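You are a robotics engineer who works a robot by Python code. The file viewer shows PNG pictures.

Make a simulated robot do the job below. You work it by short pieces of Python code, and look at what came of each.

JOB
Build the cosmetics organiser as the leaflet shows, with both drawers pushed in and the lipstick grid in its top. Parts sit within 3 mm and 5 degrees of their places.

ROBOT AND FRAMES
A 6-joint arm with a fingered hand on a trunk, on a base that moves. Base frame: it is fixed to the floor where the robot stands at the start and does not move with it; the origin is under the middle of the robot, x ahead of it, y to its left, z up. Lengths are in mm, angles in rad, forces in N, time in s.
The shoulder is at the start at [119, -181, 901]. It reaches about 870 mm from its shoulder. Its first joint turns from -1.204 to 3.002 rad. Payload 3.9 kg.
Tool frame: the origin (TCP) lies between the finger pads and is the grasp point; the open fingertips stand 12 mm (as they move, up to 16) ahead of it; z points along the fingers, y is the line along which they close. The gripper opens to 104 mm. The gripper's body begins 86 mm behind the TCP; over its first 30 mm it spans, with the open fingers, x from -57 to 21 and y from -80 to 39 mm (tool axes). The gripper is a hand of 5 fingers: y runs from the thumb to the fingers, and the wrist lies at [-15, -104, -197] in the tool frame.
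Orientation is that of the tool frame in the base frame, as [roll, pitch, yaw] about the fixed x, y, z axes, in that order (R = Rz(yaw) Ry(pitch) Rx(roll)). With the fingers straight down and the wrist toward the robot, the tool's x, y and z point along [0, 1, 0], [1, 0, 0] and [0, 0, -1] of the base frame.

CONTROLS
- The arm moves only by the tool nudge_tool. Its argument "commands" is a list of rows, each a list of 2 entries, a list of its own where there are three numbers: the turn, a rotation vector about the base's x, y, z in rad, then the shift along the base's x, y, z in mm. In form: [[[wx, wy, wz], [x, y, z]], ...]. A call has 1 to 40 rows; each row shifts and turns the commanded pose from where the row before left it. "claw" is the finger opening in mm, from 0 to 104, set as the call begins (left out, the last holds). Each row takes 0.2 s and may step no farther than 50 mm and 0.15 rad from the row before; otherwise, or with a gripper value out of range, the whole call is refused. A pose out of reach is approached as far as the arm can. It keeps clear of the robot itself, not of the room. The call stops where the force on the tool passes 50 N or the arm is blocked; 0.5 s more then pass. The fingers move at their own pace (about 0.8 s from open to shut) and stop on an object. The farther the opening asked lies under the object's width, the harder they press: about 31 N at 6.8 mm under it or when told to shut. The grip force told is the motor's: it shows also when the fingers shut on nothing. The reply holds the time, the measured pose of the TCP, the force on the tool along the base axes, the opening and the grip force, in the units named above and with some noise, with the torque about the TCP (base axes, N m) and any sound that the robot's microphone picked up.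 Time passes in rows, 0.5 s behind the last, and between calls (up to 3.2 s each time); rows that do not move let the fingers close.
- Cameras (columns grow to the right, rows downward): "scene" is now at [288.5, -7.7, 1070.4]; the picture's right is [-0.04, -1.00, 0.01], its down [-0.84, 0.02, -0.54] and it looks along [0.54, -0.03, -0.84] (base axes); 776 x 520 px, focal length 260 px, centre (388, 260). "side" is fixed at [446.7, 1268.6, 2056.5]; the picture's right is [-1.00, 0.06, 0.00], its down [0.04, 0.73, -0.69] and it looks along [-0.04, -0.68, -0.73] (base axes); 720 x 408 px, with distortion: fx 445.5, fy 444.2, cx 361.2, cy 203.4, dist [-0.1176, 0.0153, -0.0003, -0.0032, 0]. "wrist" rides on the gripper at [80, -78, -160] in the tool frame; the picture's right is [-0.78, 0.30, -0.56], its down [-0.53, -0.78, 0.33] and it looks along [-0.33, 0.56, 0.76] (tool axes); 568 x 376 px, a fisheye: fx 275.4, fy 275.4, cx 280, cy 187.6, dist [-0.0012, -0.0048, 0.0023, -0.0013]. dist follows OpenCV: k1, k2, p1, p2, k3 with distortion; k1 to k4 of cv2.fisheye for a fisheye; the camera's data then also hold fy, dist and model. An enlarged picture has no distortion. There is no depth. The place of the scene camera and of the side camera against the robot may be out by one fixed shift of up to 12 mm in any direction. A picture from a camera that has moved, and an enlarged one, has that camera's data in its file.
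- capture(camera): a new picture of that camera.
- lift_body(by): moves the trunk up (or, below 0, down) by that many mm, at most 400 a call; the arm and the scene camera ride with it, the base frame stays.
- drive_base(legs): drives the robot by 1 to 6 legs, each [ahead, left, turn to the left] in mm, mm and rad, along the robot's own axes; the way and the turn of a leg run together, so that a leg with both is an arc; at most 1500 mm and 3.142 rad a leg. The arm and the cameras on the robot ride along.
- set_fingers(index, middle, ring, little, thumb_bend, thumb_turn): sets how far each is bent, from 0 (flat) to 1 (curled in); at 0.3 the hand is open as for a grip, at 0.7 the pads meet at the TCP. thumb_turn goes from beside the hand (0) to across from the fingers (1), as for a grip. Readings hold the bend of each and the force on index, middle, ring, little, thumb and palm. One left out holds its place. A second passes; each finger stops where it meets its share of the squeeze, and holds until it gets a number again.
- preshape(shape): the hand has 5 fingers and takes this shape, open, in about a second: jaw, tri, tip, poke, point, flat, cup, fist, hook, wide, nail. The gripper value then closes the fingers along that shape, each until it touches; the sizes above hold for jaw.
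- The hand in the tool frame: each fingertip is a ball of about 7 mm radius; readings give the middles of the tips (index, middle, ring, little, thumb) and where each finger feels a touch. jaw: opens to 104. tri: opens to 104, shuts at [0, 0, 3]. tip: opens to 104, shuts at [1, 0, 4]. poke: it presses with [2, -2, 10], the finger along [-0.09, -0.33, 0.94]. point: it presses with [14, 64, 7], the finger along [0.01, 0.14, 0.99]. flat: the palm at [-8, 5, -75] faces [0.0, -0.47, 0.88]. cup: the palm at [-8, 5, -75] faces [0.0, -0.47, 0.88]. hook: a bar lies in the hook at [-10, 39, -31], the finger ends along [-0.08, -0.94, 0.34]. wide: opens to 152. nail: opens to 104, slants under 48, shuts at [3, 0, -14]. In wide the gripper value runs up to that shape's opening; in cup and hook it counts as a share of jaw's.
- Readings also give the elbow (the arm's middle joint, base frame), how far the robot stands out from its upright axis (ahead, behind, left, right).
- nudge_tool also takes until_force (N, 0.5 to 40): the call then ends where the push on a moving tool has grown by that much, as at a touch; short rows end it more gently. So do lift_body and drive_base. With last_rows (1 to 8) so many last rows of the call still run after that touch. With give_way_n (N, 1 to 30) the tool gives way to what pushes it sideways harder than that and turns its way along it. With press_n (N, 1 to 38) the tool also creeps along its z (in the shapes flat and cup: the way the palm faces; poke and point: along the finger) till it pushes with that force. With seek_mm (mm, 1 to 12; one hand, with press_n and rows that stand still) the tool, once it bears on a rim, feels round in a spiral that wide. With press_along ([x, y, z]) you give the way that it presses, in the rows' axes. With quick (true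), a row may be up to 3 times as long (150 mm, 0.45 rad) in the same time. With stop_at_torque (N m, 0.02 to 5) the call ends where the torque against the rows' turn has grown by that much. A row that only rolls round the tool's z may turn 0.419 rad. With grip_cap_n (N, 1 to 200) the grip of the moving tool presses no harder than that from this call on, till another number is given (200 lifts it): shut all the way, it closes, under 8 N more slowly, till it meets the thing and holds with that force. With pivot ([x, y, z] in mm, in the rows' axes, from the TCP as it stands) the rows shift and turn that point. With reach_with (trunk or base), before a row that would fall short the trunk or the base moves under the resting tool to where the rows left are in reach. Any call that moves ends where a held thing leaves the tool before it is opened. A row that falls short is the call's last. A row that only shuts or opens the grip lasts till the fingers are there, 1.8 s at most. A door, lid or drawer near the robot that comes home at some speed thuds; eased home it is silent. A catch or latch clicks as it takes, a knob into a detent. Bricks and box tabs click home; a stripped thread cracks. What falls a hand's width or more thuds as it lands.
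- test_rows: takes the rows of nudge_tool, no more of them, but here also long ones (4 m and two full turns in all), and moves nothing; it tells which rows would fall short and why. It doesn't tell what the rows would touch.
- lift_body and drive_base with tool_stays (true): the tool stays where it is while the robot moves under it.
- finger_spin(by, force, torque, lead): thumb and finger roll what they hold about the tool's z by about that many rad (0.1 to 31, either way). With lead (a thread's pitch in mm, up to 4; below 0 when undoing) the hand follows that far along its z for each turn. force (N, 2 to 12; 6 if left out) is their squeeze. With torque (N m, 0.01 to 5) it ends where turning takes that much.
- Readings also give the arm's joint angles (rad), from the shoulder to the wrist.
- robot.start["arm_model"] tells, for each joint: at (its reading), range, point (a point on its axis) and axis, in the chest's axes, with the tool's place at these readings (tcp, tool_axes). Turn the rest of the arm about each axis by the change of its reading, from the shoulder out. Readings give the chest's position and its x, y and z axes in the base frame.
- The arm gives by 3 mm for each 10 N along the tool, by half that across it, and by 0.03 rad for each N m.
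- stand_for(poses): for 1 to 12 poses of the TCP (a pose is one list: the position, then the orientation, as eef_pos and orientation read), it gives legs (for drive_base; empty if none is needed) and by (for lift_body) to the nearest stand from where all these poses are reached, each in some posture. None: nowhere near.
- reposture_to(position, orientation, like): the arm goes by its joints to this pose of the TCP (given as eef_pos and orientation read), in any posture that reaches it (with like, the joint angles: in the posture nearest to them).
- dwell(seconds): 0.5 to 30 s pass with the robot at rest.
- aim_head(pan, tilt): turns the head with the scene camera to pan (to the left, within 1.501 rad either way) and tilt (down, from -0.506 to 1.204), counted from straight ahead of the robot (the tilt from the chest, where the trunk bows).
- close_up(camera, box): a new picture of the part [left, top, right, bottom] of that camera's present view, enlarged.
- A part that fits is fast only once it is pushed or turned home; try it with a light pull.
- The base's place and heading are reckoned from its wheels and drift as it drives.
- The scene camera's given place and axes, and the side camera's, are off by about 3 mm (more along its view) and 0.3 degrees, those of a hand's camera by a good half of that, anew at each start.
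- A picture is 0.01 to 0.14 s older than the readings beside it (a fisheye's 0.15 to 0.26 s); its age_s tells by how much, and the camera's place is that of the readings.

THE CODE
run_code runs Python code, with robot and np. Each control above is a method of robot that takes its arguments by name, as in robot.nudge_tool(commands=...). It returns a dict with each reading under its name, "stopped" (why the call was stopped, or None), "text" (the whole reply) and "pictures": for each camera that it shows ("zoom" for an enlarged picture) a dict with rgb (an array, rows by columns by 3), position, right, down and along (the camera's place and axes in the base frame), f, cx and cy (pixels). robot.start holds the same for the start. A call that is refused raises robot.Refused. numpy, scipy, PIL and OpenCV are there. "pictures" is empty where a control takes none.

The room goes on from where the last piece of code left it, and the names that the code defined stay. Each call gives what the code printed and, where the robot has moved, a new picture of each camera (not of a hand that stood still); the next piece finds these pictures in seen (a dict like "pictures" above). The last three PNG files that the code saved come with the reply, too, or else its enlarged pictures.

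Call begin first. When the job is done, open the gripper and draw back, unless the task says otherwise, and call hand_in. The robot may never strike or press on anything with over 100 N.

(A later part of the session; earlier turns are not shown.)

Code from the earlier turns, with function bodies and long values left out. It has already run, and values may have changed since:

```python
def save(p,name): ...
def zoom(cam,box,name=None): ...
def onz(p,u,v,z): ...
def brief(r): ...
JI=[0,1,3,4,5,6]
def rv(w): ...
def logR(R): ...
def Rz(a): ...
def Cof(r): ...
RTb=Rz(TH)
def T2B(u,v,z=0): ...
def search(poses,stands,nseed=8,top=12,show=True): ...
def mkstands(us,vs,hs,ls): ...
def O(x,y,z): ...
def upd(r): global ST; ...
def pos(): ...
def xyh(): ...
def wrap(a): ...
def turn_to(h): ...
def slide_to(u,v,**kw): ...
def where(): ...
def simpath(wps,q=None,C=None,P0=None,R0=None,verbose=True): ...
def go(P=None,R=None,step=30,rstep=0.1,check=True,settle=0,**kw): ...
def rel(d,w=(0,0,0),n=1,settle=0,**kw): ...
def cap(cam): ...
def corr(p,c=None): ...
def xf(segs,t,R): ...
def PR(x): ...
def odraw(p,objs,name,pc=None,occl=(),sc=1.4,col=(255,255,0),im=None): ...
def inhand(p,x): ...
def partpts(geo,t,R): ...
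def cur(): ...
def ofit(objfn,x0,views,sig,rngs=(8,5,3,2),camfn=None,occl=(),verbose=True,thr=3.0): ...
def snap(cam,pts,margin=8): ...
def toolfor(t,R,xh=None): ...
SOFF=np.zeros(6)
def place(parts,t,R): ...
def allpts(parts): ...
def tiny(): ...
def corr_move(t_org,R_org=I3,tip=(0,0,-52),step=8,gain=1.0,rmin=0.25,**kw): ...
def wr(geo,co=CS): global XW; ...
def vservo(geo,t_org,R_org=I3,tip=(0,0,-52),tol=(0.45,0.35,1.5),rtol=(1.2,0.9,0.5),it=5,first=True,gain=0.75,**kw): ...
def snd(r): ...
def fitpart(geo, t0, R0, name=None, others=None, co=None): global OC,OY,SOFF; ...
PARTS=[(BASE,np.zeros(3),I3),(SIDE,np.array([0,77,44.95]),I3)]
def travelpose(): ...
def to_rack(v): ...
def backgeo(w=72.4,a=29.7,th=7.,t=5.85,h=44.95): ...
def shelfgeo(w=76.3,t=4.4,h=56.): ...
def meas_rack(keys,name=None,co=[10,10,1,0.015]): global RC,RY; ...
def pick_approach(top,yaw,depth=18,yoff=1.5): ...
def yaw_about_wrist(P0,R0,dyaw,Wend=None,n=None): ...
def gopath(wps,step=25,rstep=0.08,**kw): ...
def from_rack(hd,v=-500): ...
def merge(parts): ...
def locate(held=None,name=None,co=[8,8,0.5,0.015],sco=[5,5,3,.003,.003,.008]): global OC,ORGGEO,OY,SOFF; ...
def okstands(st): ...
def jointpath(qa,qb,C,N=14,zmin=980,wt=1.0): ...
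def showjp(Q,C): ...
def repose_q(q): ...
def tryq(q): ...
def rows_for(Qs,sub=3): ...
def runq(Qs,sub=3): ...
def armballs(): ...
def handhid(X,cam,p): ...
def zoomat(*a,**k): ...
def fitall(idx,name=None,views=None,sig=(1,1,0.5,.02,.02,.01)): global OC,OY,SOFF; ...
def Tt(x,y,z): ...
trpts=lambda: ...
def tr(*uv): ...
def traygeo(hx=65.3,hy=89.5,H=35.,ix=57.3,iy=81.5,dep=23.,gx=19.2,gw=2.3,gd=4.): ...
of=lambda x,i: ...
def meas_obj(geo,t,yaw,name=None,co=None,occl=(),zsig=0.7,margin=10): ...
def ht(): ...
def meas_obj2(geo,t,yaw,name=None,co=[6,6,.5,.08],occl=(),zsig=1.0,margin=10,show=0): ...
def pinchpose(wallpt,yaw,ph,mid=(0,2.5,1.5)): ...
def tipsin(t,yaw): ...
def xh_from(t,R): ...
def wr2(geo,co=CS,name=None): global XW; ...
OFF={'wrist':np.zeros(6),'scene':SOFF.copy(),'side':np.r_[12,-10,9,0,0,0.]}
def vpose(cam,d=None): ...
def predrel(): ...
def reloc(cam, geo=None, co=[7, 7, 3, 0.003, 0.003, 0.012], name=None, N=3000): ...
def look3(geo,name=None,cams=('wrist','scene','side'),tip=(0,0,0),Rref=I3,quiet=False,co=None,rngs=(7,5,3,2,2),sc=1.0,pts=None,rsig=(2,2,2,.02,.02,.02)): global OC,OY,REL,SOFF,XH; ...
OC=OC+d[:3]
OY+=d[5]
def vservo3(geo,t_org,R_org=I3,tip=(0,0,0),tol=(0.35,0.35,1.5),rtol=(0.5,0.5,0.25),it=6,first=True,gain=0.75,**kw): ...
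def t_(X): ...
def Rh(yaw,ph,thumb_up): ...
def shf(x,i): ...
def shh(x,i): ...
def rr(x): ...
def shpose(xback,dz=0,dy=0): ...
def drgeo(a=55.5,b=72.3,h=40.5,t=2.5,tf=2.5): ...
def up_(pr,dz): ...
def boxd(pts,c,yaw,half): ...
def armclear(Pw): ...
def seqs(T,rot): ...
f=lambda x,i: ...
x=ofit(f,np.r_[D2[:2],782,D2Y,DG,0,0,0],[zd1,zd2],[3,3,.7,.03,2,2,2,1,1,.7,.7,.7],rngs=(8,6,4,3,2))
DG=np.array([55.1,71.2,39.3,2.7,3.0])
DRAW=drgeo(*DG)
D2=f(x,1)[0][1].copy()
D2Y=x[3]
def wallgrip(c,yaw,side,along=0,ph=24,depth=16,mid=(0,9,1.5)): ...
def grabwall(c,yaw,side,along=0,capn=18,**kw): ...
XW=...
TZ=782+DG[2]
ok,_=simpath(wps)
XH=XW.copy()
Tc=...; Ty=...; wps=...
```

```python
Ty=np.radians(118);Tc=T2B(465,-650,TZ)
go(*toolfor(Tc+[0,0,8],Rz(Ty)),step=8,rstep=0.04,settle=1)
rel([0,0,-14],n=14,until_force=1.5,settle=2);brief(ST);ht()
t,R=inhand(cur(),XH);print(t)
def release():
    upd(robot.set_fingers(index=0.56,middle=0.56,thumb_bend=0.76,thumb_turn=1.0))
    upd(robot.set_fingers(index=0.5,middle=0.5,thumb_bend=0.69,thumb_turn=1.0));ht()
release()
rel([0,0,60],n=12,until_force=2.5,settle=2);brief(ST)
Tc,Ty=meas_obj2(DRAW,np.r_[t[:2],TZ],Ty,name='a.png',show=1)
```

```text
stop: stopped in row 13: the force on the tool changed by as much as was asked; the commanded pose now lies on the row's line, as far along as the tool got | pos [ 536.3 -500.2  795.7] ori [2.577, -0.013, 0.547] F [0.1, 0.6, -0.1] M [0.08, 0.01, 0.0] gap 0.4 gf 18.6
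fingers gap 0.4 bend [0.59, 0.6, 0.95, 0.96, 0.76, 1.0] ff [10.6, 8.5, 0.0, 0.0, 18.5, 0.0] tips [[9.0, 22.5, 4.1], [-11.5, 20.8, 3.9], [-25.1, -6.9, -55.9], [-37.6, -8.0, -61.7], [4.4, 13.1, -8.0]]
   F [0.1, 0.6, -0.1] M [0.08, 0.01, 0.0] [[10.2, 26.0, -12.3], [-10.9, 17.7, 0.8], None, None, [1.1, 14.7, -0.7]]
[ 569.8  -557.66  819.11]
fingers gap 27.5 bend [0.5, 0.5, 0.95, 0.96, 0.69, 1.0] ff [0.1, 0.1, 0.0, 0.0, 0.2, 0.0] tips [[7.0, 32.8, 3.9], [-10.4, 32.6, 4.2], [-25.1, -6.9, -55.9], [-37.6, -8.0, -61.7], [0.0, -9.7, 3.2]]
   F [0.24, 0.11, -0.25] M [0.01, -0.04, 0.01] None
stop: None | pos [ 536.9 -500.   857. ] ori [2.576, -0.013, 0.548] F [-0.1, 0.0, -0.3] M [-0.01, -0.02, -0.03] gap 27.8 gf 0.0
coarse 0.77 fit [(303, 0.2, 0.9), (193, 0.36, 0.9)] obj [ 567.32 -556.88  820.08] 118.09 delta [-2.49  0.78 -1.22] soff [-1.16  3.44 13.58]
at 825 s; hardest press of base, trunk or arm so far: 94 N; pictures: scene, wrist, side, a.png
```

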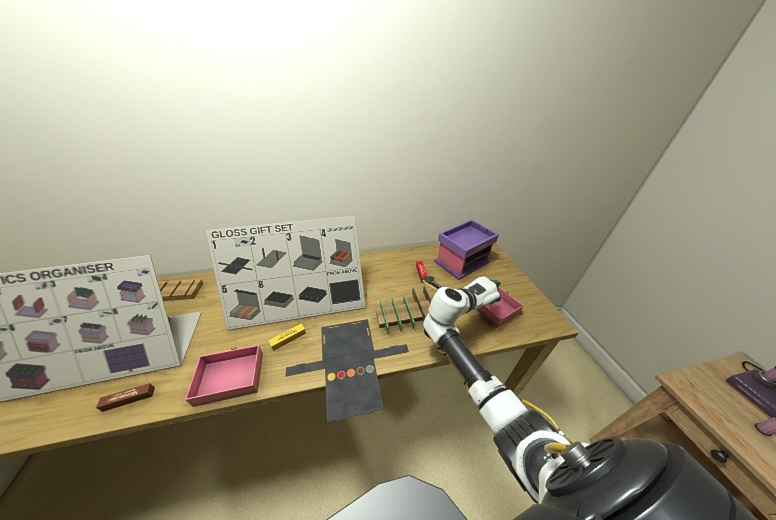

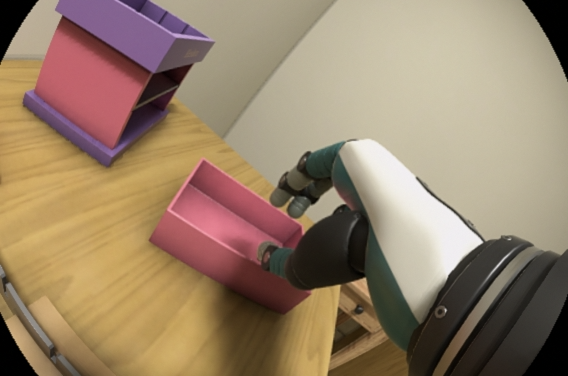

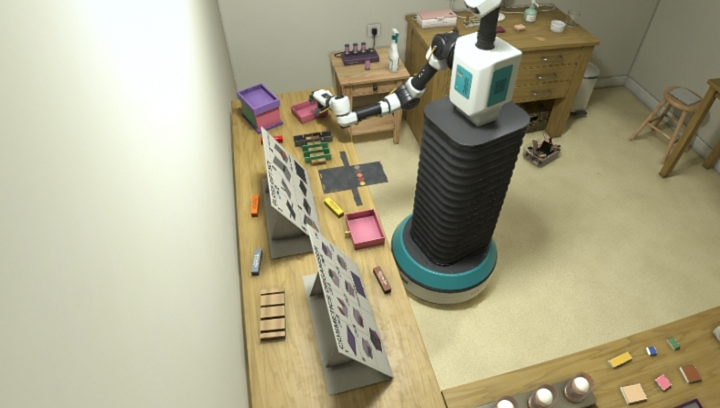

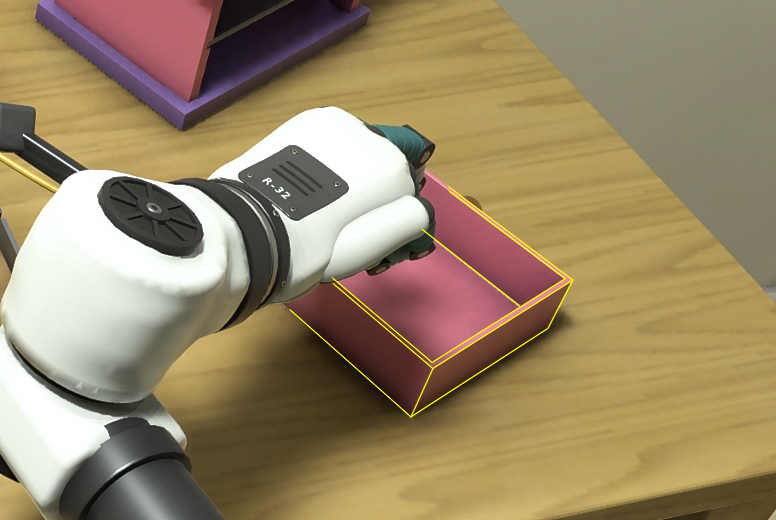

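```python
g2=wallgrip(Tc,Ty,'L',-26)
st=okstands(mkstands(np.arange(-400,-99,50),np.arange(-650,-250,50),range(0,51,10),[200,250,300]))
o=search([up_(g2,70),g2,up_(wallgrip(Tc,Ty,'L',-26,ph=31),130)],st,show=False)
def showo(o,cond,n=8):
    k=0
    for s,qs,sc in o:
        if cond(qs):
            print(np.round(RTb.T@np.r_[s[:2],0])[:2],round(np.degrees(s[2])),s[3],'sc %.2f'%sc,qs[0][JI],qs[-1][JI]);k+=1
            if k>=n: break
showo(o,lambda qs:qs[0][5]<0 and abs(qs[0][4])<1.3 and qs[0][1]<1.2)
st=okstands(mkstands([-160,-130,-100],np.arange(-350,-40,40),range(5,46,10),[200,250,300]))
o=search([wallgrip(O(xx,0,zz),OY,'L',-26,ph=31) for xx,zz in [(-150,130),(-135,41),(-60,41),(-60,88),(-135,88)]],st,show=False)
print();showo(o,lambda qs:qs[0][5]<0 and abs(qs[0][4])<1.3 and qs[0][1]<1.2)
```

```text
[-300. -650.] 50 300 sc 1.30 [-0.03  0.67  1.71  0.02 -0.71  0.76] [-0.1   0.79  1.82 -0.1  -0.69  0.98]
[-350. -650.] 50 250 sc 1.30 [ 0.13  0.78  1.69  0.2  -0.79  0.68] [ 0.06  0.9   1.79  0.1  -0.74  0.88]
[-350. -650.] 50 300 sc 1.30 [ 0.14  0.64  1.52  0.13 -0.67  0.59] [ 0.08  0.73  1.65  0.03 -0.64  0.77]
[-400. -650.] 50 200 sc 1.30 [ 0.34  0.83  1.62  0.36 -0.86  0.55] [ 0.29  0.94  1.71  0.3  -0.81  0.7 ]
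[-250. -600.] 40 300 sc 1.30 [-0.02  0.54  1.83  0.11 -0.76  0.5 ] [-0.06  0.63  1.94  0.02 -0.72  0.66]
[-300. -600.] 40 250 sc 1.30 [ 0.16  0.62  1.81  0.24 -0.86  0.46] [ 0.13  0.72  1.92  0.19 -0.82  0.6 ]
[-400. -650.] 50 300 sc 1.30 [ 0.33  0.61  1.29  0.24 -0.62  0.39] [ 0.27  0.68  1.44  0.16 -0.6   0.54]
[-350. -600.] 40 200 sc 1.30 [ 0.38  0.67  1.75  0.36 -0.96  0.37] [ 0.36  0.76  1.84  0.34 -0.91  0.48]

[-130. -270.] 35 300 sc 0.78 [ 0.27  0.52  1.37 -0.68 -1.56  1.5 ] [ 0.32  0.46  1.18 -0.75 -1.45  1.59]
[-130. -350.] 35 300 sc 0.78 [ 0.37  0.32  1.34 -0.88 -1.61  1.46] [ 0.4   0.29  1.16 -0.92 -1.51  1.58]
[-160. -270.] 45 300 sc 0.78 [ 0.08  0.77  1.39 -0.4  -1.65  1.68] [ 0.17  0.67  1.2  -0.52 -1.52  1.71]
[-100. -230.] 25 300 sc 0.78 [ 0.35  0.38  1.34 -0.8  -1.43  1.4 ] [ 0.39  0.34  1.15 -0.86 -1.33  1.51]
[-130. -310.] 35 300 sc 0.78 [ 0.32  0.42  1.36 -0.78 -1.59  1.47] [ 0.36  0.37  1.18 -0.83 -1.49  1.58]
[-130. -190.] 45 300 sc 0.78 [-0.34  1.11  1.53 -0.01 -1.6   2.01] [-0.12  0.89  1.31 -0.26 -1.48  1.87]
[-130. -230.] 45 300 sc 0.78 [-0.18  0.96  1.54 -0.18 -1.68  1.87] [-0.04  0.8   1.34 -0.36 -1.55  1.81]
[-100. -270.] 25 300 sc 0.78 [ 0.38  0.29  1.35 -0.89 -1.46  1.39] [ 0.41  0.26  1.16 -0.94 -1.37  1.51]
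at 825 s; hardest press of base, trunk or arm so far: 94 N; pictures: none, as the robot has not moved
```

```python
s=cap('side');s['cam']='side';save(s,'s.png')
zz=zoom('side',[320,0,640,200],'a.png');zz['cam']='side'
for n,(u,v,z_) in {'dresser leg':(428,156,0),'dresser top FL':(436,57,850),'dresser top FR':(598,42,850),'side tbl leg R':(400,141,0),'side tbl top FR':(411,74,700),'caddy':(540,166,0),'stool':(650,152,0)}.items(): print(n,np.round(RTb.T@onz(corr(s),u,v,z_)))
print([ (np.round(RTb.T@np.r_[a[0][:2],0]),round(np.degrees(a[0][2])),a[0][3],round(a[2],2)) for a in []])
st=okstands(mkstands([-300,-250,-200],[-520,-470,-420,-370],range(10,41,10),[250,300]))
o=search([up_(g2,70),g2,up_(wallgrip(Tc,Ty,'L',-26,ph=31),130)],st,show=False);showo(o,lambda qs:qs[0][5]<0 and abs(qs[0][4])<1.3 and qs[0][1]<1.2,12)
```

```text
dresser leg [ -355. -1055.     0.]
dresser top FL [-264. -925.  850.]
dresser top FR [-1345.  -931.   850.]
side tbl leg R [ -210. -1262.     0.]
side tbl top FR [ -161. -1022.   700.]
caddy [-1101.  -776.     0.]
stool [-2057.  -729.     0.]
[]
[-250. -520.] 30 300 sc 1.30 [ 0.1   0.51  1.75  0.37 -0.74  0.18] [ 0.06  0.6   1.87  0.32 -0.69  0.31]
[-300. -520.] 30 250 sc 1.30 [ 0.31  0.55  1.71  0.45 -0.86  0.14] [ 0.28  0.63  1.82  0.43 -0.81  0.25]
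[-250. -470.] 30 300 sc 1.30 [ 0.03  0.68  1.72  0.5  -0.64  0.22] [-0.04  0.8   1.83  0.4  -0.54  0.43]
[-300. -470.] 30 250 sc 1.30 [ 0.24  0.72  1.68  0.6  -0.76  0.15] [ 0.19  0.82  1.79  0.56 -0.67  0.31]
[-300. -520.] 30 300 sc 1.30 [ 0.28  0.47  1.55  0.44 -0.74  0.03] [ 0.24  0.53  1.68  0.42 -0.7   0.14]
[-250. -520.] 20 250 sc 1.30 [ 0.37  0.27  1.79  0.38 -1.01 -0.07] [ 0.36  0.32  1.91  0.4  -0.99 -0.01]
[-250. -470.] 20 250 sc 1.30 [ 0.33  0.45  1.78  0.53 -0.95 -0.05] [ 0.31  0.52  1.89  0.54 -0.9   0.04]
[-300. -470.] 30 300 sc 1.30 [ 0.24  0.61  1.53  0.59 -0.68  0.01] [ 0.18  0.69  1.66  0.56 -0.61  0.16]
[-200. -520.] 20 300 sc 1.30 [ 0.16  0.25  1.83  0.36 -0.89 -0.09] [ 0.14  0.3   1.96  0.36 -0.87 -0.01]
[-200. -470.] 20 300 sc 1.30 [ 0.12  0.43  1.81  0.5  -0.82 -0.05] [ 0.09  0.51  1.94  0.49 -0.76  0.07]
[-200. -420.] 20 300 sc 1.30 [ 0.08  0.6   1.77  0.65 -0.72 -0.04] [ 0.02  0.71  1.89  0.63 -0.62  0.12]
[-250. -520.] 20 300 sc 1.30 [ 0.32  0.24  1.64  0.39 -0.86 -0.15] [ 0.3   0.28  1.77  0.4  -0.85 -0.1 ]
at 825 s; hardest press of base, trunk or arm so far: 94 N; pictures: s.png, a.png
```

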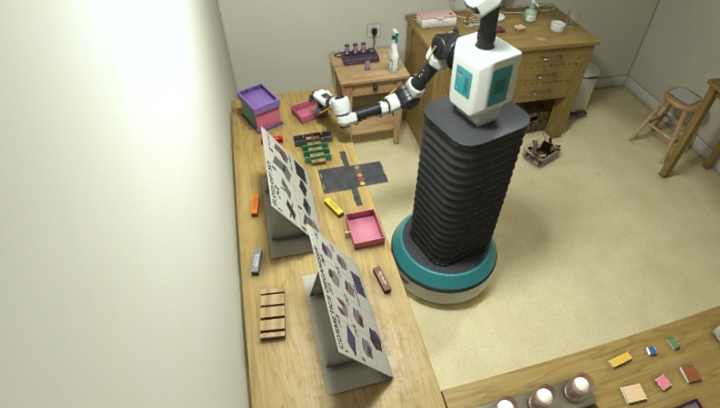

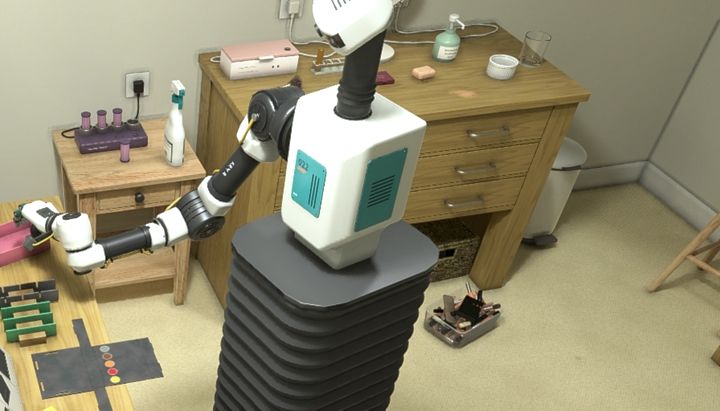

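```python
go(pos()+[0,0,130]);where()
SA=mkstands([-200],[-440],[20],[300])
o=search([up_(g2,190),up_(g2,70),g2],SA,show=False,nseed=30);qa=[a for a in o if a[1][0][5]<0 and abs(a[1][0][4])<1.3 and a[1][0][1]<1.2][0][1][0]
Q=jointpath(ST['joint angles'],qa,Cof(ST),N=6,zmin=980,wt=0.02);showjp(Q,Cof(ST))
```

```text
robot uv [-118.32 -140.08] hd 24.8 lift 300.0 q [ 0.25  0.58  1.69 -0.62 -1.63  1.28] tcp uv [ 443.53 -585.72  987.2 ] elbow uv [  76.37 -460.05  977.2 ]
0 [ 0.25  0.58  1.69 -0.62 -1.63  1.28] [ 440. -586.  990.] tilt 33 elb [  78. -463.  976.] 251 0.35
1 [ 0.24  0.6   1.76 -0.41 -1.52  1.09] [ 465. -556.  982.] tilt 26 elb [  77. -470.  979.] 261 0.33
2 [ 0.24  0.62  1.83 -0.2  -1.42  0.91] [ 485. -518.  980.] tilt 22 elb [  76. -477.  984.] 269 0.31
3 [ 0.23  0.65  1.88  0.01 -1.31  0.73] [ 499. -475.  980.] tilt 19 elb [  75. -484.  988.] 277 0.29
4 [ 0.22  0.67  1.93  0.22 -1.21  0.55] [ 505. -430.  980.] tilt 19 elb [  73. -491.  991.] 284 0.28
5 [ 0.2   0.69  1.97  0.43 -1.1   0.37] [ 504. -386.  982.] tilt 20 elb [  70. -497.  995.] 289 0.28
6 [ 0.19  0.72  2.    0.64 -0.99  0.18] [ 499. -343.  989.] tilt 24 elb [  67. -504.  998.] 294 0.28
at 826 s; hardest press of base, trunk or arm so far: 94 N; pictures: scene, wrist, side
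```

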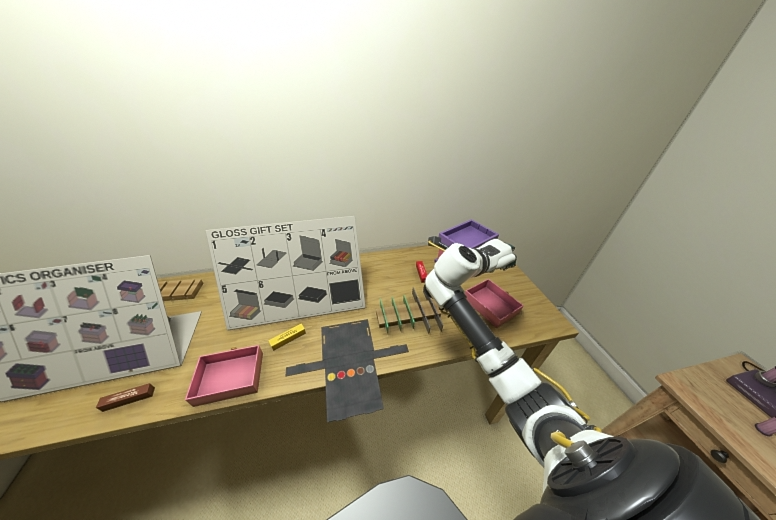

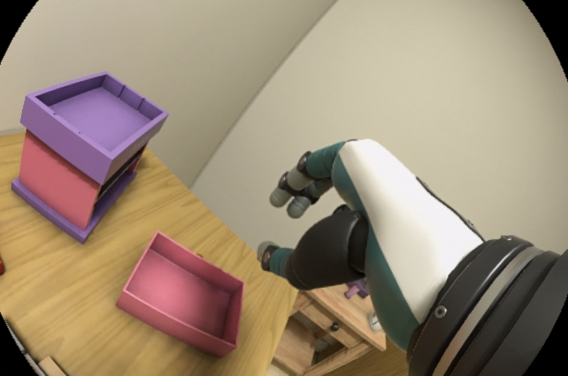

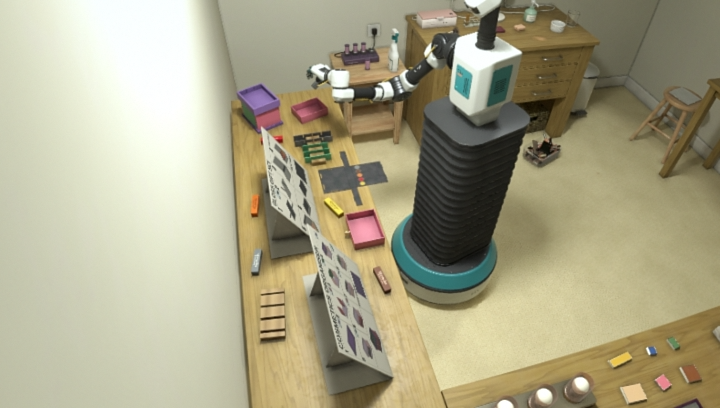

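```python
runq(Q[1:],sub=3)
slide_to(-200,-150);turn_to(np.radians(20));slide_to(-200,-440);where();print(ST['stopped'])
upd(robot.aim_head(pan=-0.3,tilt=0.65))
go(g2[0]+[0,0,130],g2[1],settle=2)
OC0=OC.copy();locate(name='ab');Tc=Tc+(OC-OC0)*[1,1,0]
Tc,Ty=meas_obj2(DRAW,Tc,Ty,name='c.png')
```

```text
None [ 0.24  0.6   1.76 -0.41 -1.52  1.09] dq 0.00 0.1
None [ 0.24  0.62  1.83 -0.2  -1.43  0.91] dq 0.01 0.1
None [ 0.24  0.64  1.88  0.   -1.32  0.72] dq 0.01 0.1
None [ 0.22  0.67  1.93  0.22 -1.21  0.55] dq 0.00 0.1
None [ 0.2   0.69  1.97  0.43 -1.1   0.37] dq 0.00 0.0
None [ 0.19  0.72  2.    0.64 -0.99  0.18] dq 0.00 0.1
robot uv [-200.97 -443.54] hd 19.8 lift 300.0 q [ 0.19  0.71  2.    0.64 -0.99  0.18] tcp uv [ 397.1  -697.55  987.  ] elbow uv [ -46.47 -818.67  997.1 ]
None
fit [(499, 0.28, 0.78)] coarse 0.86 org [ 794.54 -528.78  795.36] 31.37 delta [ 0.56 -2.77  1.42]
fit [(872, 0.22, 0.95)] coarse 0.85 SOFF [ 0.14  4.36 13.31] [ 0.17 -0.18  0.18]
coarse 0.84 fit [(454, 0.13, 0.98), (408, 0.22, 0.86)] obj [ 566.56 -561.39  821.09] 118.01 delta [-1.32 -1.74  1.02] soff [-1.73  4.23 13.83]
at 840 s; hardest press of base, trunk or arm so far: 94 N; pictures: scene, wrist, side, a.png, b.png, c.png
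```

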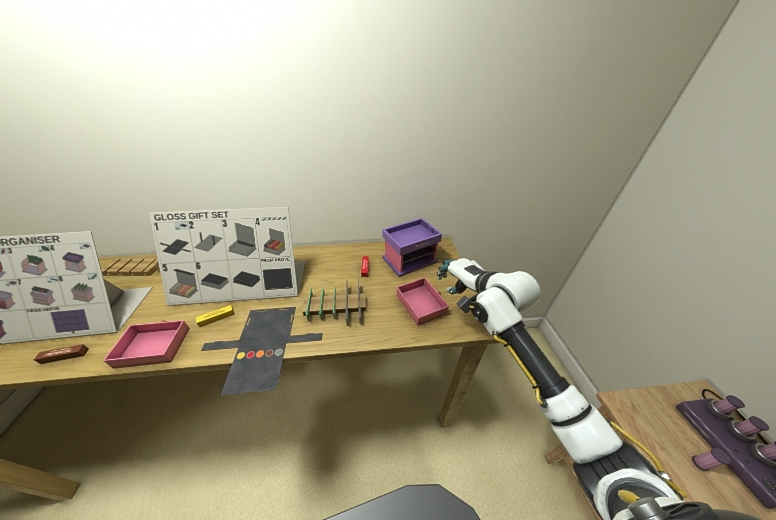

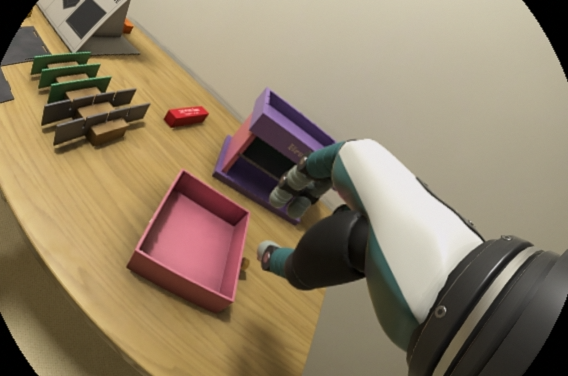

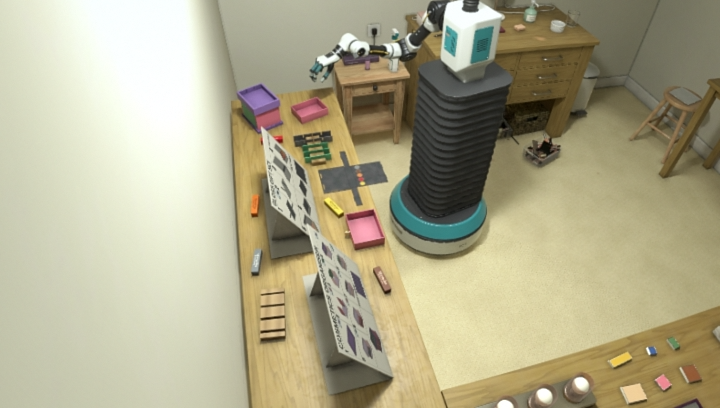

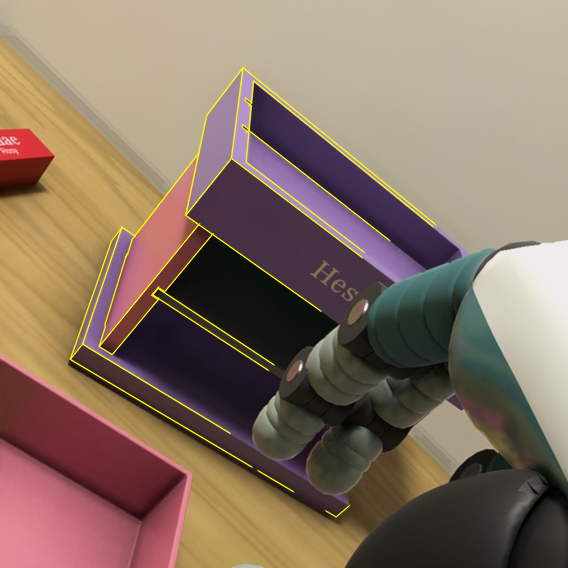

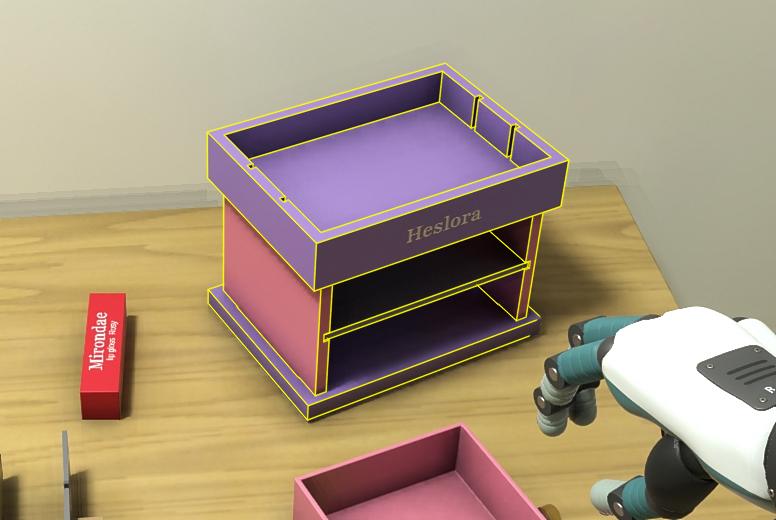

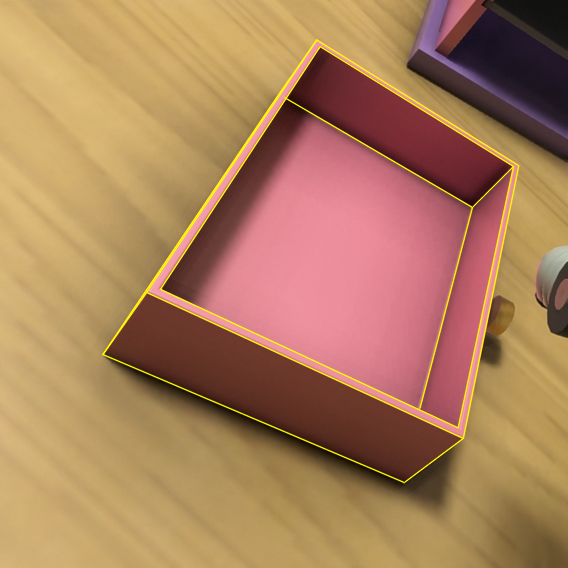

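```python
OFF['wrist']=np.zeros(6);OFF['scene']=SOFF.copy()
tr=Rz(-OY)@(Tc-OC);P_=np.r_[allpts(PARTS),partpts(DRAW,tr,Rz(Ty-OY))]
cams=('wrist','scene');vs=[snap(c,xf(P_,*vpose(c)),margin=5) for c in cams]
f=lambda x,i:place(PARTS+[(drgeo(*x[3:8]),np.r_[x[:2],x[5]-12],Rz(x[2]))],*vpose(cams[i],x[8+6*i:14+6*i]))
x=ofit(f,np.r_[tr[:2],Ty-OY,DG,OFF['wrist'],OFF['scene']],vs,[2,2,.02,1.5,1.5,1.5,.5,.5]+[2,2,2,.005,.005,.008]*2,rngs=(6,4,3,2,2));print(x[3:8],ofit.sd[3:8],x[8:])
odraw(vs[1],f(x,1),'a.png',sc=1.2)
```

```text
fit [(529, 0.14, 0.97), (679, 0.21, 0.96)] [55.   71.2  38.86  2.75  2.84] [0.14 0.22 0.29 0.11 0.33] [ 0.33  0.46 -0.3   0.    0.    0.   -0.88  4.52 14.05  0.   -0.    0.  ]
at 840 s; hardest press of base, trunk or arm so far: 94 N; pictures: a.png
```

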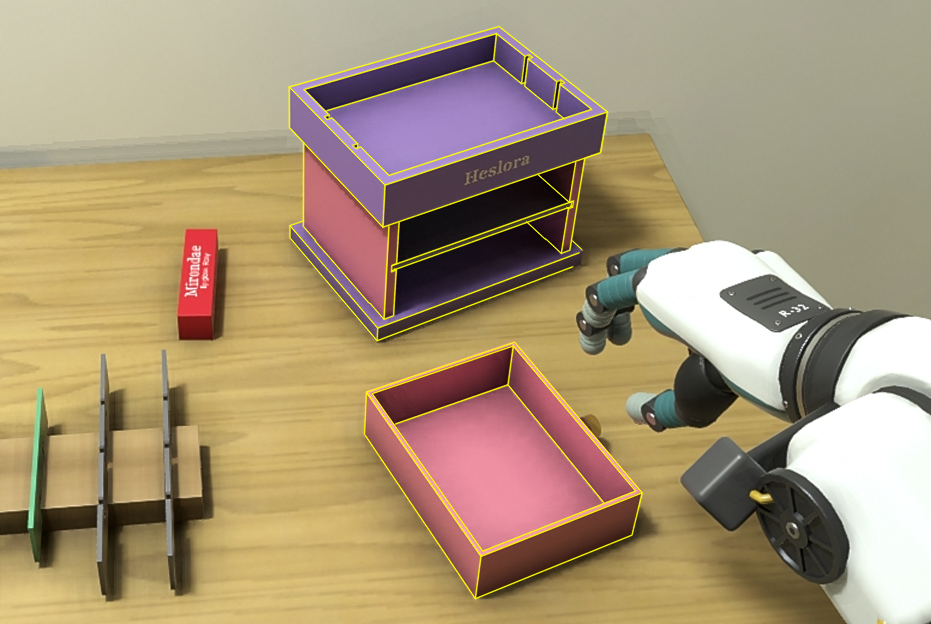

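```python
DG=np.array([55.0,71.2,39.0,2.75,2.9]);DRAW=drgeo(*DG);TZ=Tc[2]
if grabwall(Tc,Ty,'L',along=-24,capn=22,depth=19,ph=26,mid=(0,10,1.5)):
    XW=xh_from(Tc,Rz(Ty));wr(DRAW,co=[3,4,1,.02,.02,.05])
    rel([0,0,30],n=10,until_force=5,settle=3);ht();t,R=wr2(DRAW,co=[3,3,5,.07,.05,.06],name='ab')
```

```text
[[-18.2   52.72  27.7 ]
 [-35.5   53.12  28.41]
 [-24.7   84.08  13.57]]
stop: None | pos [ 509.4 -617.7  801.1] ori [2.691, 0.002, 2.061] F [0.2, -0.2, 0.4] M [0.0, 0.0, 0.0] gap 20.8 gf 0.0
[[-16.62  49.12 -11.56]
 [-33.91  49.54 -10.85]
 [-23.08  80.52 -25.63]]
fingers gap 0.0 bend [0.59, 0.61, 0.95, 0.96, 0.76, 1.0] ff [11.2, 8.8, 0.0, 0.0, 19.8, 0.0] tips [[7.4, 21.1, 4.0], [-10.6, 18.8, 4.2], [-25.1, -6.9, -55.9], [-37.6, -8.0, -61.7], [6.1, 13.2, -7.7]]
   F [-0.06, 0.07, -0.42] M [-0.02, 0.0, 0.01] [[7.8, 17.9, 1.3], [-9.8, 15.8, 1.7], None, None, [2.4, 15.4, -0.5]]
[[-15.36  56.06 -14.43]
 [-33.37  58.   -15.54]
 [-16.66  68.26  -7.34]]
846.7 [12.6  81.14 11.25] [   1.84   39.75 -167.03] [(282, 0.2, 0.9)] [11.2  8.8 19.8]
fingers gap 0.0 bend [0.59, 0.61, 0.95, 0.96, 0.76, 1.0] ff [13.2, 8.9, 0.1, 0.1, 21.9, 0.0] tips [[7.4, 21.9, 4.5], [-10.6, 18.8, 4.2], [-25.1, -6.9, -55.9], [-37.6, -8.0, -61.7], [6.1, 13.2, -7.7]]
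   F [0.1, -0.34, -1.19] M [-0.09, 0.1, 0.02] [[8.0, 19.3, 1.2], [-9.7, 15.2, 1.3], None, None, [2.1, 15.5, -1.0]]
849.5 ih [12.73 84.52 20.99] [   2.46   44.06 -166.13] world [ 576.83 -566.49  848.52] ypr [109.78  -0.06   3.63] [(262, 0.28, 0.85), (323, 0.15, 0.87)]
at 850 s; hardest press of base, trunk or arm so far: 94 N; pictures: scene, wrist, side, a.png, b.png
```

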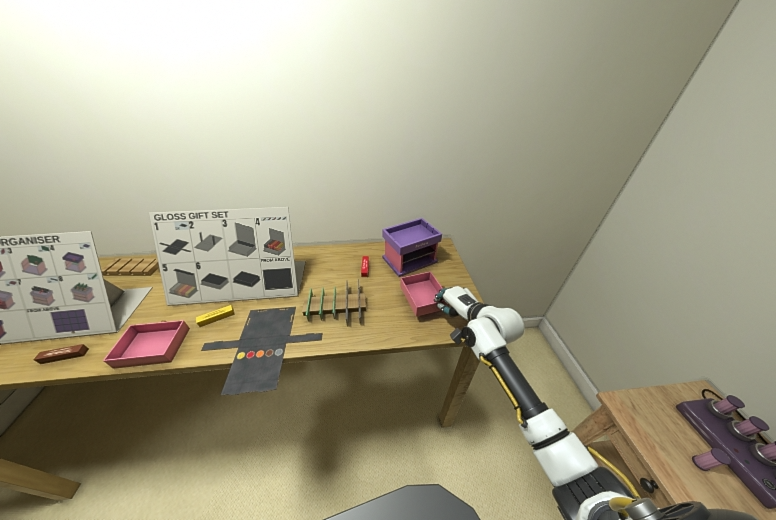

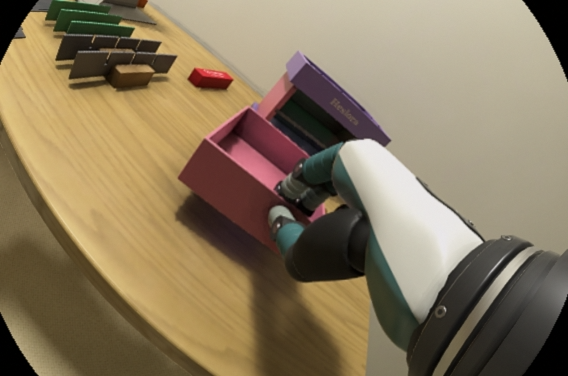

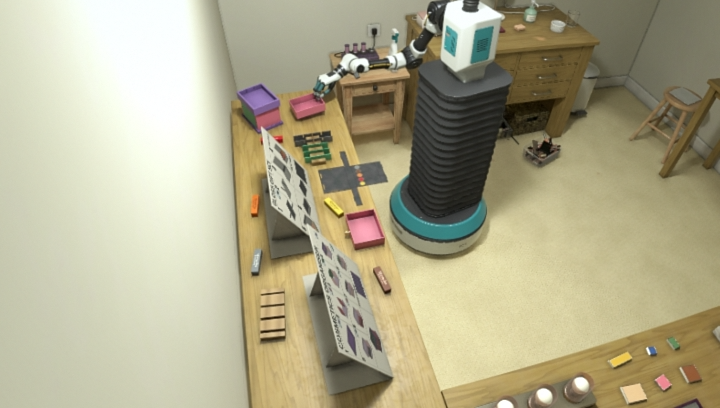

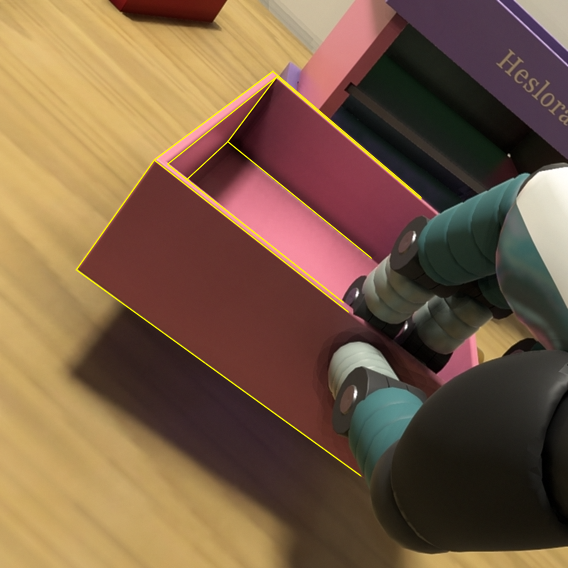

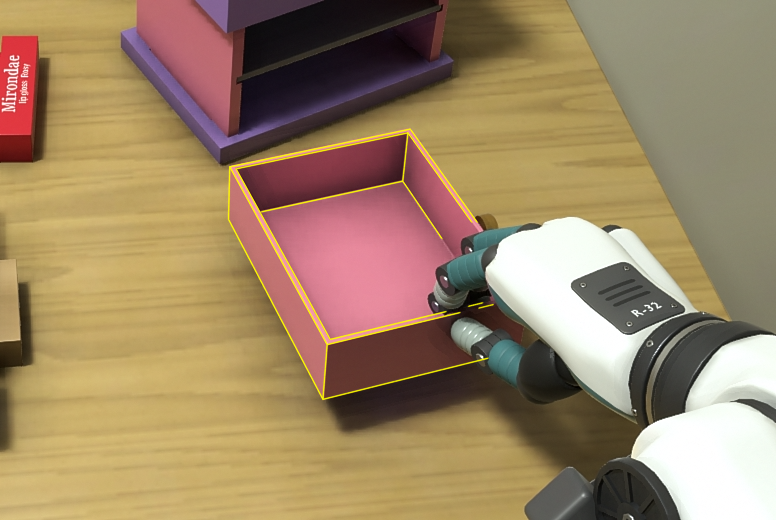

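```python
XH=XW.copy()
def relpose(P,R,S):
    x,y,h=xyh();Rr=Rz(h-S[2]);return np.array([x,y,0])+Rr@(np.array(P)-[S[0],S[1],0]),Rr@R
def drpose(xc,zb,dy=0): return O(xc,dy,zb+DG[2]),Rz(OY)
st=okstands(mkstands([-160,-130,-105],np.arange(-350,-140,40),range(15,46,10),[300]))
o=search([toolfor(*drpose(xx,zz)) for xx,zz in [(-150,150),(-135,1),(-60,1),(-60,48),(-135,48)]],st,show=False)
showo(o,lambda qs:qs[0][5]<0 and abs(qs[0][4])<1.3 and qs[0][1]<1.2)
SB=mkstands([-120],[-250],[30],[300])[0]
cp=relpose(*toolfor(*drpose(-150,150)),SB);print(RTb.T@cp[0])
w0=toolfor(np.r_[t[:2],980],Rz(np.radians(110)))
print(simpath([w0,cp]))
```

```text
[-130. -270.] 35 300 sc 0.81 [ 0.21  0.65  1.61 -0.51 -1.6   1.35] [ 0.22  0.5   1.3  -0.67 -1.36  1.52]
[-105. -230.] 35 300 sc 0.81 [ 0.    0.85  1.72 -0.31 -1.63  1.51] [ 0.08  0.62  1.4  -0.55 -1.37  1.58]
[-130. -190.] 35 300 sc 0.81 [ 0.03  0.92  1.58 -0.24 -1.51  1.53] [ 0.14  0.68  1.25 -0.51 -1.26  1.59]
[-105. -190.] 25 300 sc 0.81 [ 0.3   0.58  1.52 -0.53 -1.41  1.24] [ 0.31  0.46  1.21 -0.7  -1.17  1.44]
[-130. -230.] 35 300 sc 0.81 [ 0.12  0.78  1.6  -0.37 -1.56  1.43] [ 0.18  0.59  1.28 -0.58 -1.31  1.55]
[-130. -150.] 35 300 sc 0.81 [-0.08  1.05  1.54 -0.11 -1.43  1.64] [ 0.11  0.75  1.19 -0.44 -1.18  1.62]
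[-105. -150.] 25 300 sc 0.81 [ 0.26  0.69  1.48 -0.43 -1.36  1.28] [ 0.3   0.54  1.16 -0.64 -1.11  1.46]
[-105. -230.] 25 300 sc 0.81 [ 0.33  0.47  1.55 -0.63 -1.45  1.2 ] [ 0.32  0.38  1.24 -0.78 -1.22  1.42]
[ 337.49 -943.32  960.87]
sim ok mar 0.48 sg 0.28 clr 227 [ 0.28  0.57  1.57 -0.57 -1.52  1.27]
(np.True_, array([ 0.28,  0.57,  0.  ,  1.57, -0.57, -1.52,  1.27]))
at 850 s; hardest press of base, trunk or arm so far: 94 N; pictures: none, as the robot has not moved
```

```python
go(*w0,step=15,rstep=0.04);where()
slide_to(-200,-250);turn_to(np.radians(30));where()
cp=relpose(*toolfor(*drpose(-150,150)),SB);print(RTb.T@cp[0])
go(*cp,step=20,rstep=0.05,settle=1);ht()
slide_to(-120,-250);where();print(ST['stopped'])
upd(robot.aim_head(pan=-0.65,tilt=0.65))
t,R=wr2(DRAW,co=[2,2,3,.04,.03,.03]);XH=XW.copy()
locate(held=DRAW,name='ab')
```

```text
robot uv [-200.96 -443.44] hd 19.8 lift 300.0 q [ 0.09  0.67  1.98  0.56 -0.79  0.16] tcp uv [ 394.83 -696.04  957.3 ] elbow uv [ -74.32 -811.93  980.8 ]
robot uv [-204.93 -250.01] hd 30.3 lift 300.0 q [ 0.08  0.67  1.98  0.56 -0.79  0.16] tcp uv [ 433.68 -389.93  955.4 ] elbow uv [  -8.31 -590.73  983.1 ]
[ 415.5  -643.55  960.87]
fingers gap 0.7 bend [0.59, 0.61, 0.95, 0.96, 0.76, 1.0] ff [12.7, 9.2, 0.0, 0.1, 21.8, 0.1] tips [[7.4, 21.9, 4.5], [-10.6, 18.8, 4.2], [-25.1, -6.9, -55.9], [-37.6, -8.0, -61.7], [6.1, 13.2, -7.7]]
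   F [-0.1, -0.3, -1.0] M [0.06, 0.09, -0.03] [[9.5, 26.3, -11.9], [-9.2, 15.3, 1.3], None, None, [0.6, 15.2, -1.3]]
robot uv [-114.18 -247.33] hd 30.4 lift 300.0 q [ 0.25  0.58  1.62 -0.56 -1.56  1.27] tcp uv [ 498.56 -644.47  961.8 ] elbow uv [ 111.54 -553.17  975.5 ]
None
864.3 ih [13.92 84.79 24.73] [   3.9    46.26 -166.65] world [ 667.7  -604.9   982.15] ypr [32.22  1.43  1.36] [(300, 0.29, 0.8), (158, 0.12, 0.93)]
fit [(344, 0.21, 0.9)] coarse 0.86 org [ 797.94 -523.41  797.2 ] 31.4 delta [3.4  5.36 1.84]
fit [(137, 0.11, 0.99)] coarse 0.86 SOFF [6.98 1.25 6.35] [ 0.44 -0.19  0.56]
at 864 s; hardest press of base, trunk or arm so far: 94 N; pictures: scene, wrist, side, a.png, b.png
```

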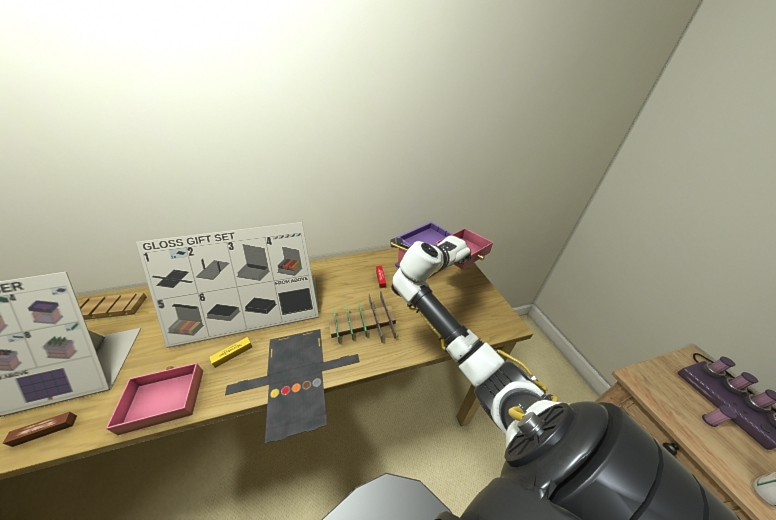

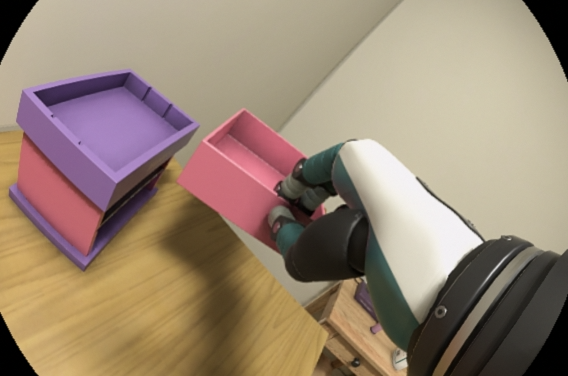

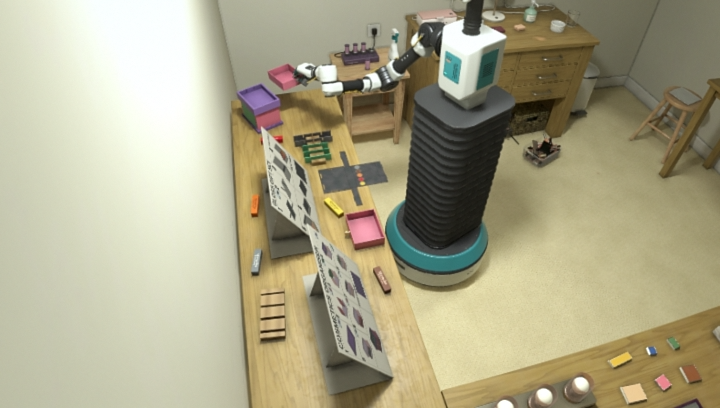

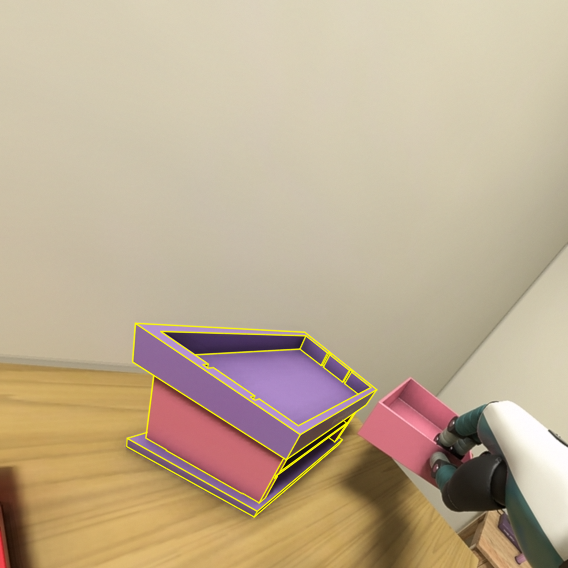

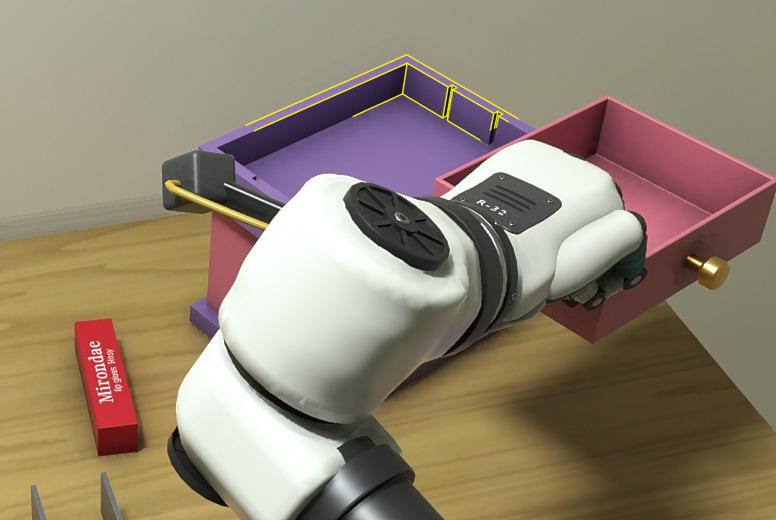

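```python
SOFF=np.r_[0,4,13.5,np.radians([.17,-.18,.25])];OC[2]=795.5
go(*toolfor(*drpose(-150,70)),step=15,rstep=0.04)
go(*toolfor(*drpose(-140,12)),step=10,rstep=0.04,until_force=3,settle=2);brief(ST)
locate(held=DRAW,co=[3,3,.5,.01],sco=[3,3,2,.002,.002,.005])
OFF['wrist']=np.zeros(6);OFF['scene']=SOFF.copy()
reloc('side',DRAW,co=[10,10,4,.003,.003,.012])
DT=(55,0,-39)
tp,w=look3(DRAW,name='abc',tip=DT,co=[2,2,2,.01,.01,.01])
```

```text
stop: None | pos [ 614.8 -538.8  823.8] ori [2.602, -0.004, 0.672] F [-0.2, 0.0, -1.5] M [0.08, 0.1, -0.02] gap 0.7 gf 22.1
fit [(302, 0.28, 0.8)] coarse 0.85 org [ 797.52 -524.1   796.  ] 30.98 delta [-0.42 -0.69  0.5 ]
fit [(712, 0.19, 0.96)] coarse 0.85 SOFF [ 0.33  4.15 11.84] [ 0.11 -0.27  0.7 ]
fit [(509, 0.24, 0.89)] side coarse 0.83 [20.28 24.6   8.99] [-0.09  0.16  1.8 ]
fit [(307, 0.27, 0.86), (893, 0.19, 0.95), (580, 0.21, 0.91)] tip [-86.64  -1.05   9.12] rot [-0.29  1.04 -0.59] sd [0.19 0.4  0.33] | ih [13.26 84.97 26.12] [   5.09   46.29 -166.53] dorg [ 0.95  0.23 -0.61]
at 870 s; hardest press of base, trunk or arm so far: 94 N; pictures: scene, wrist, side, a.png, b.png, c.png
```

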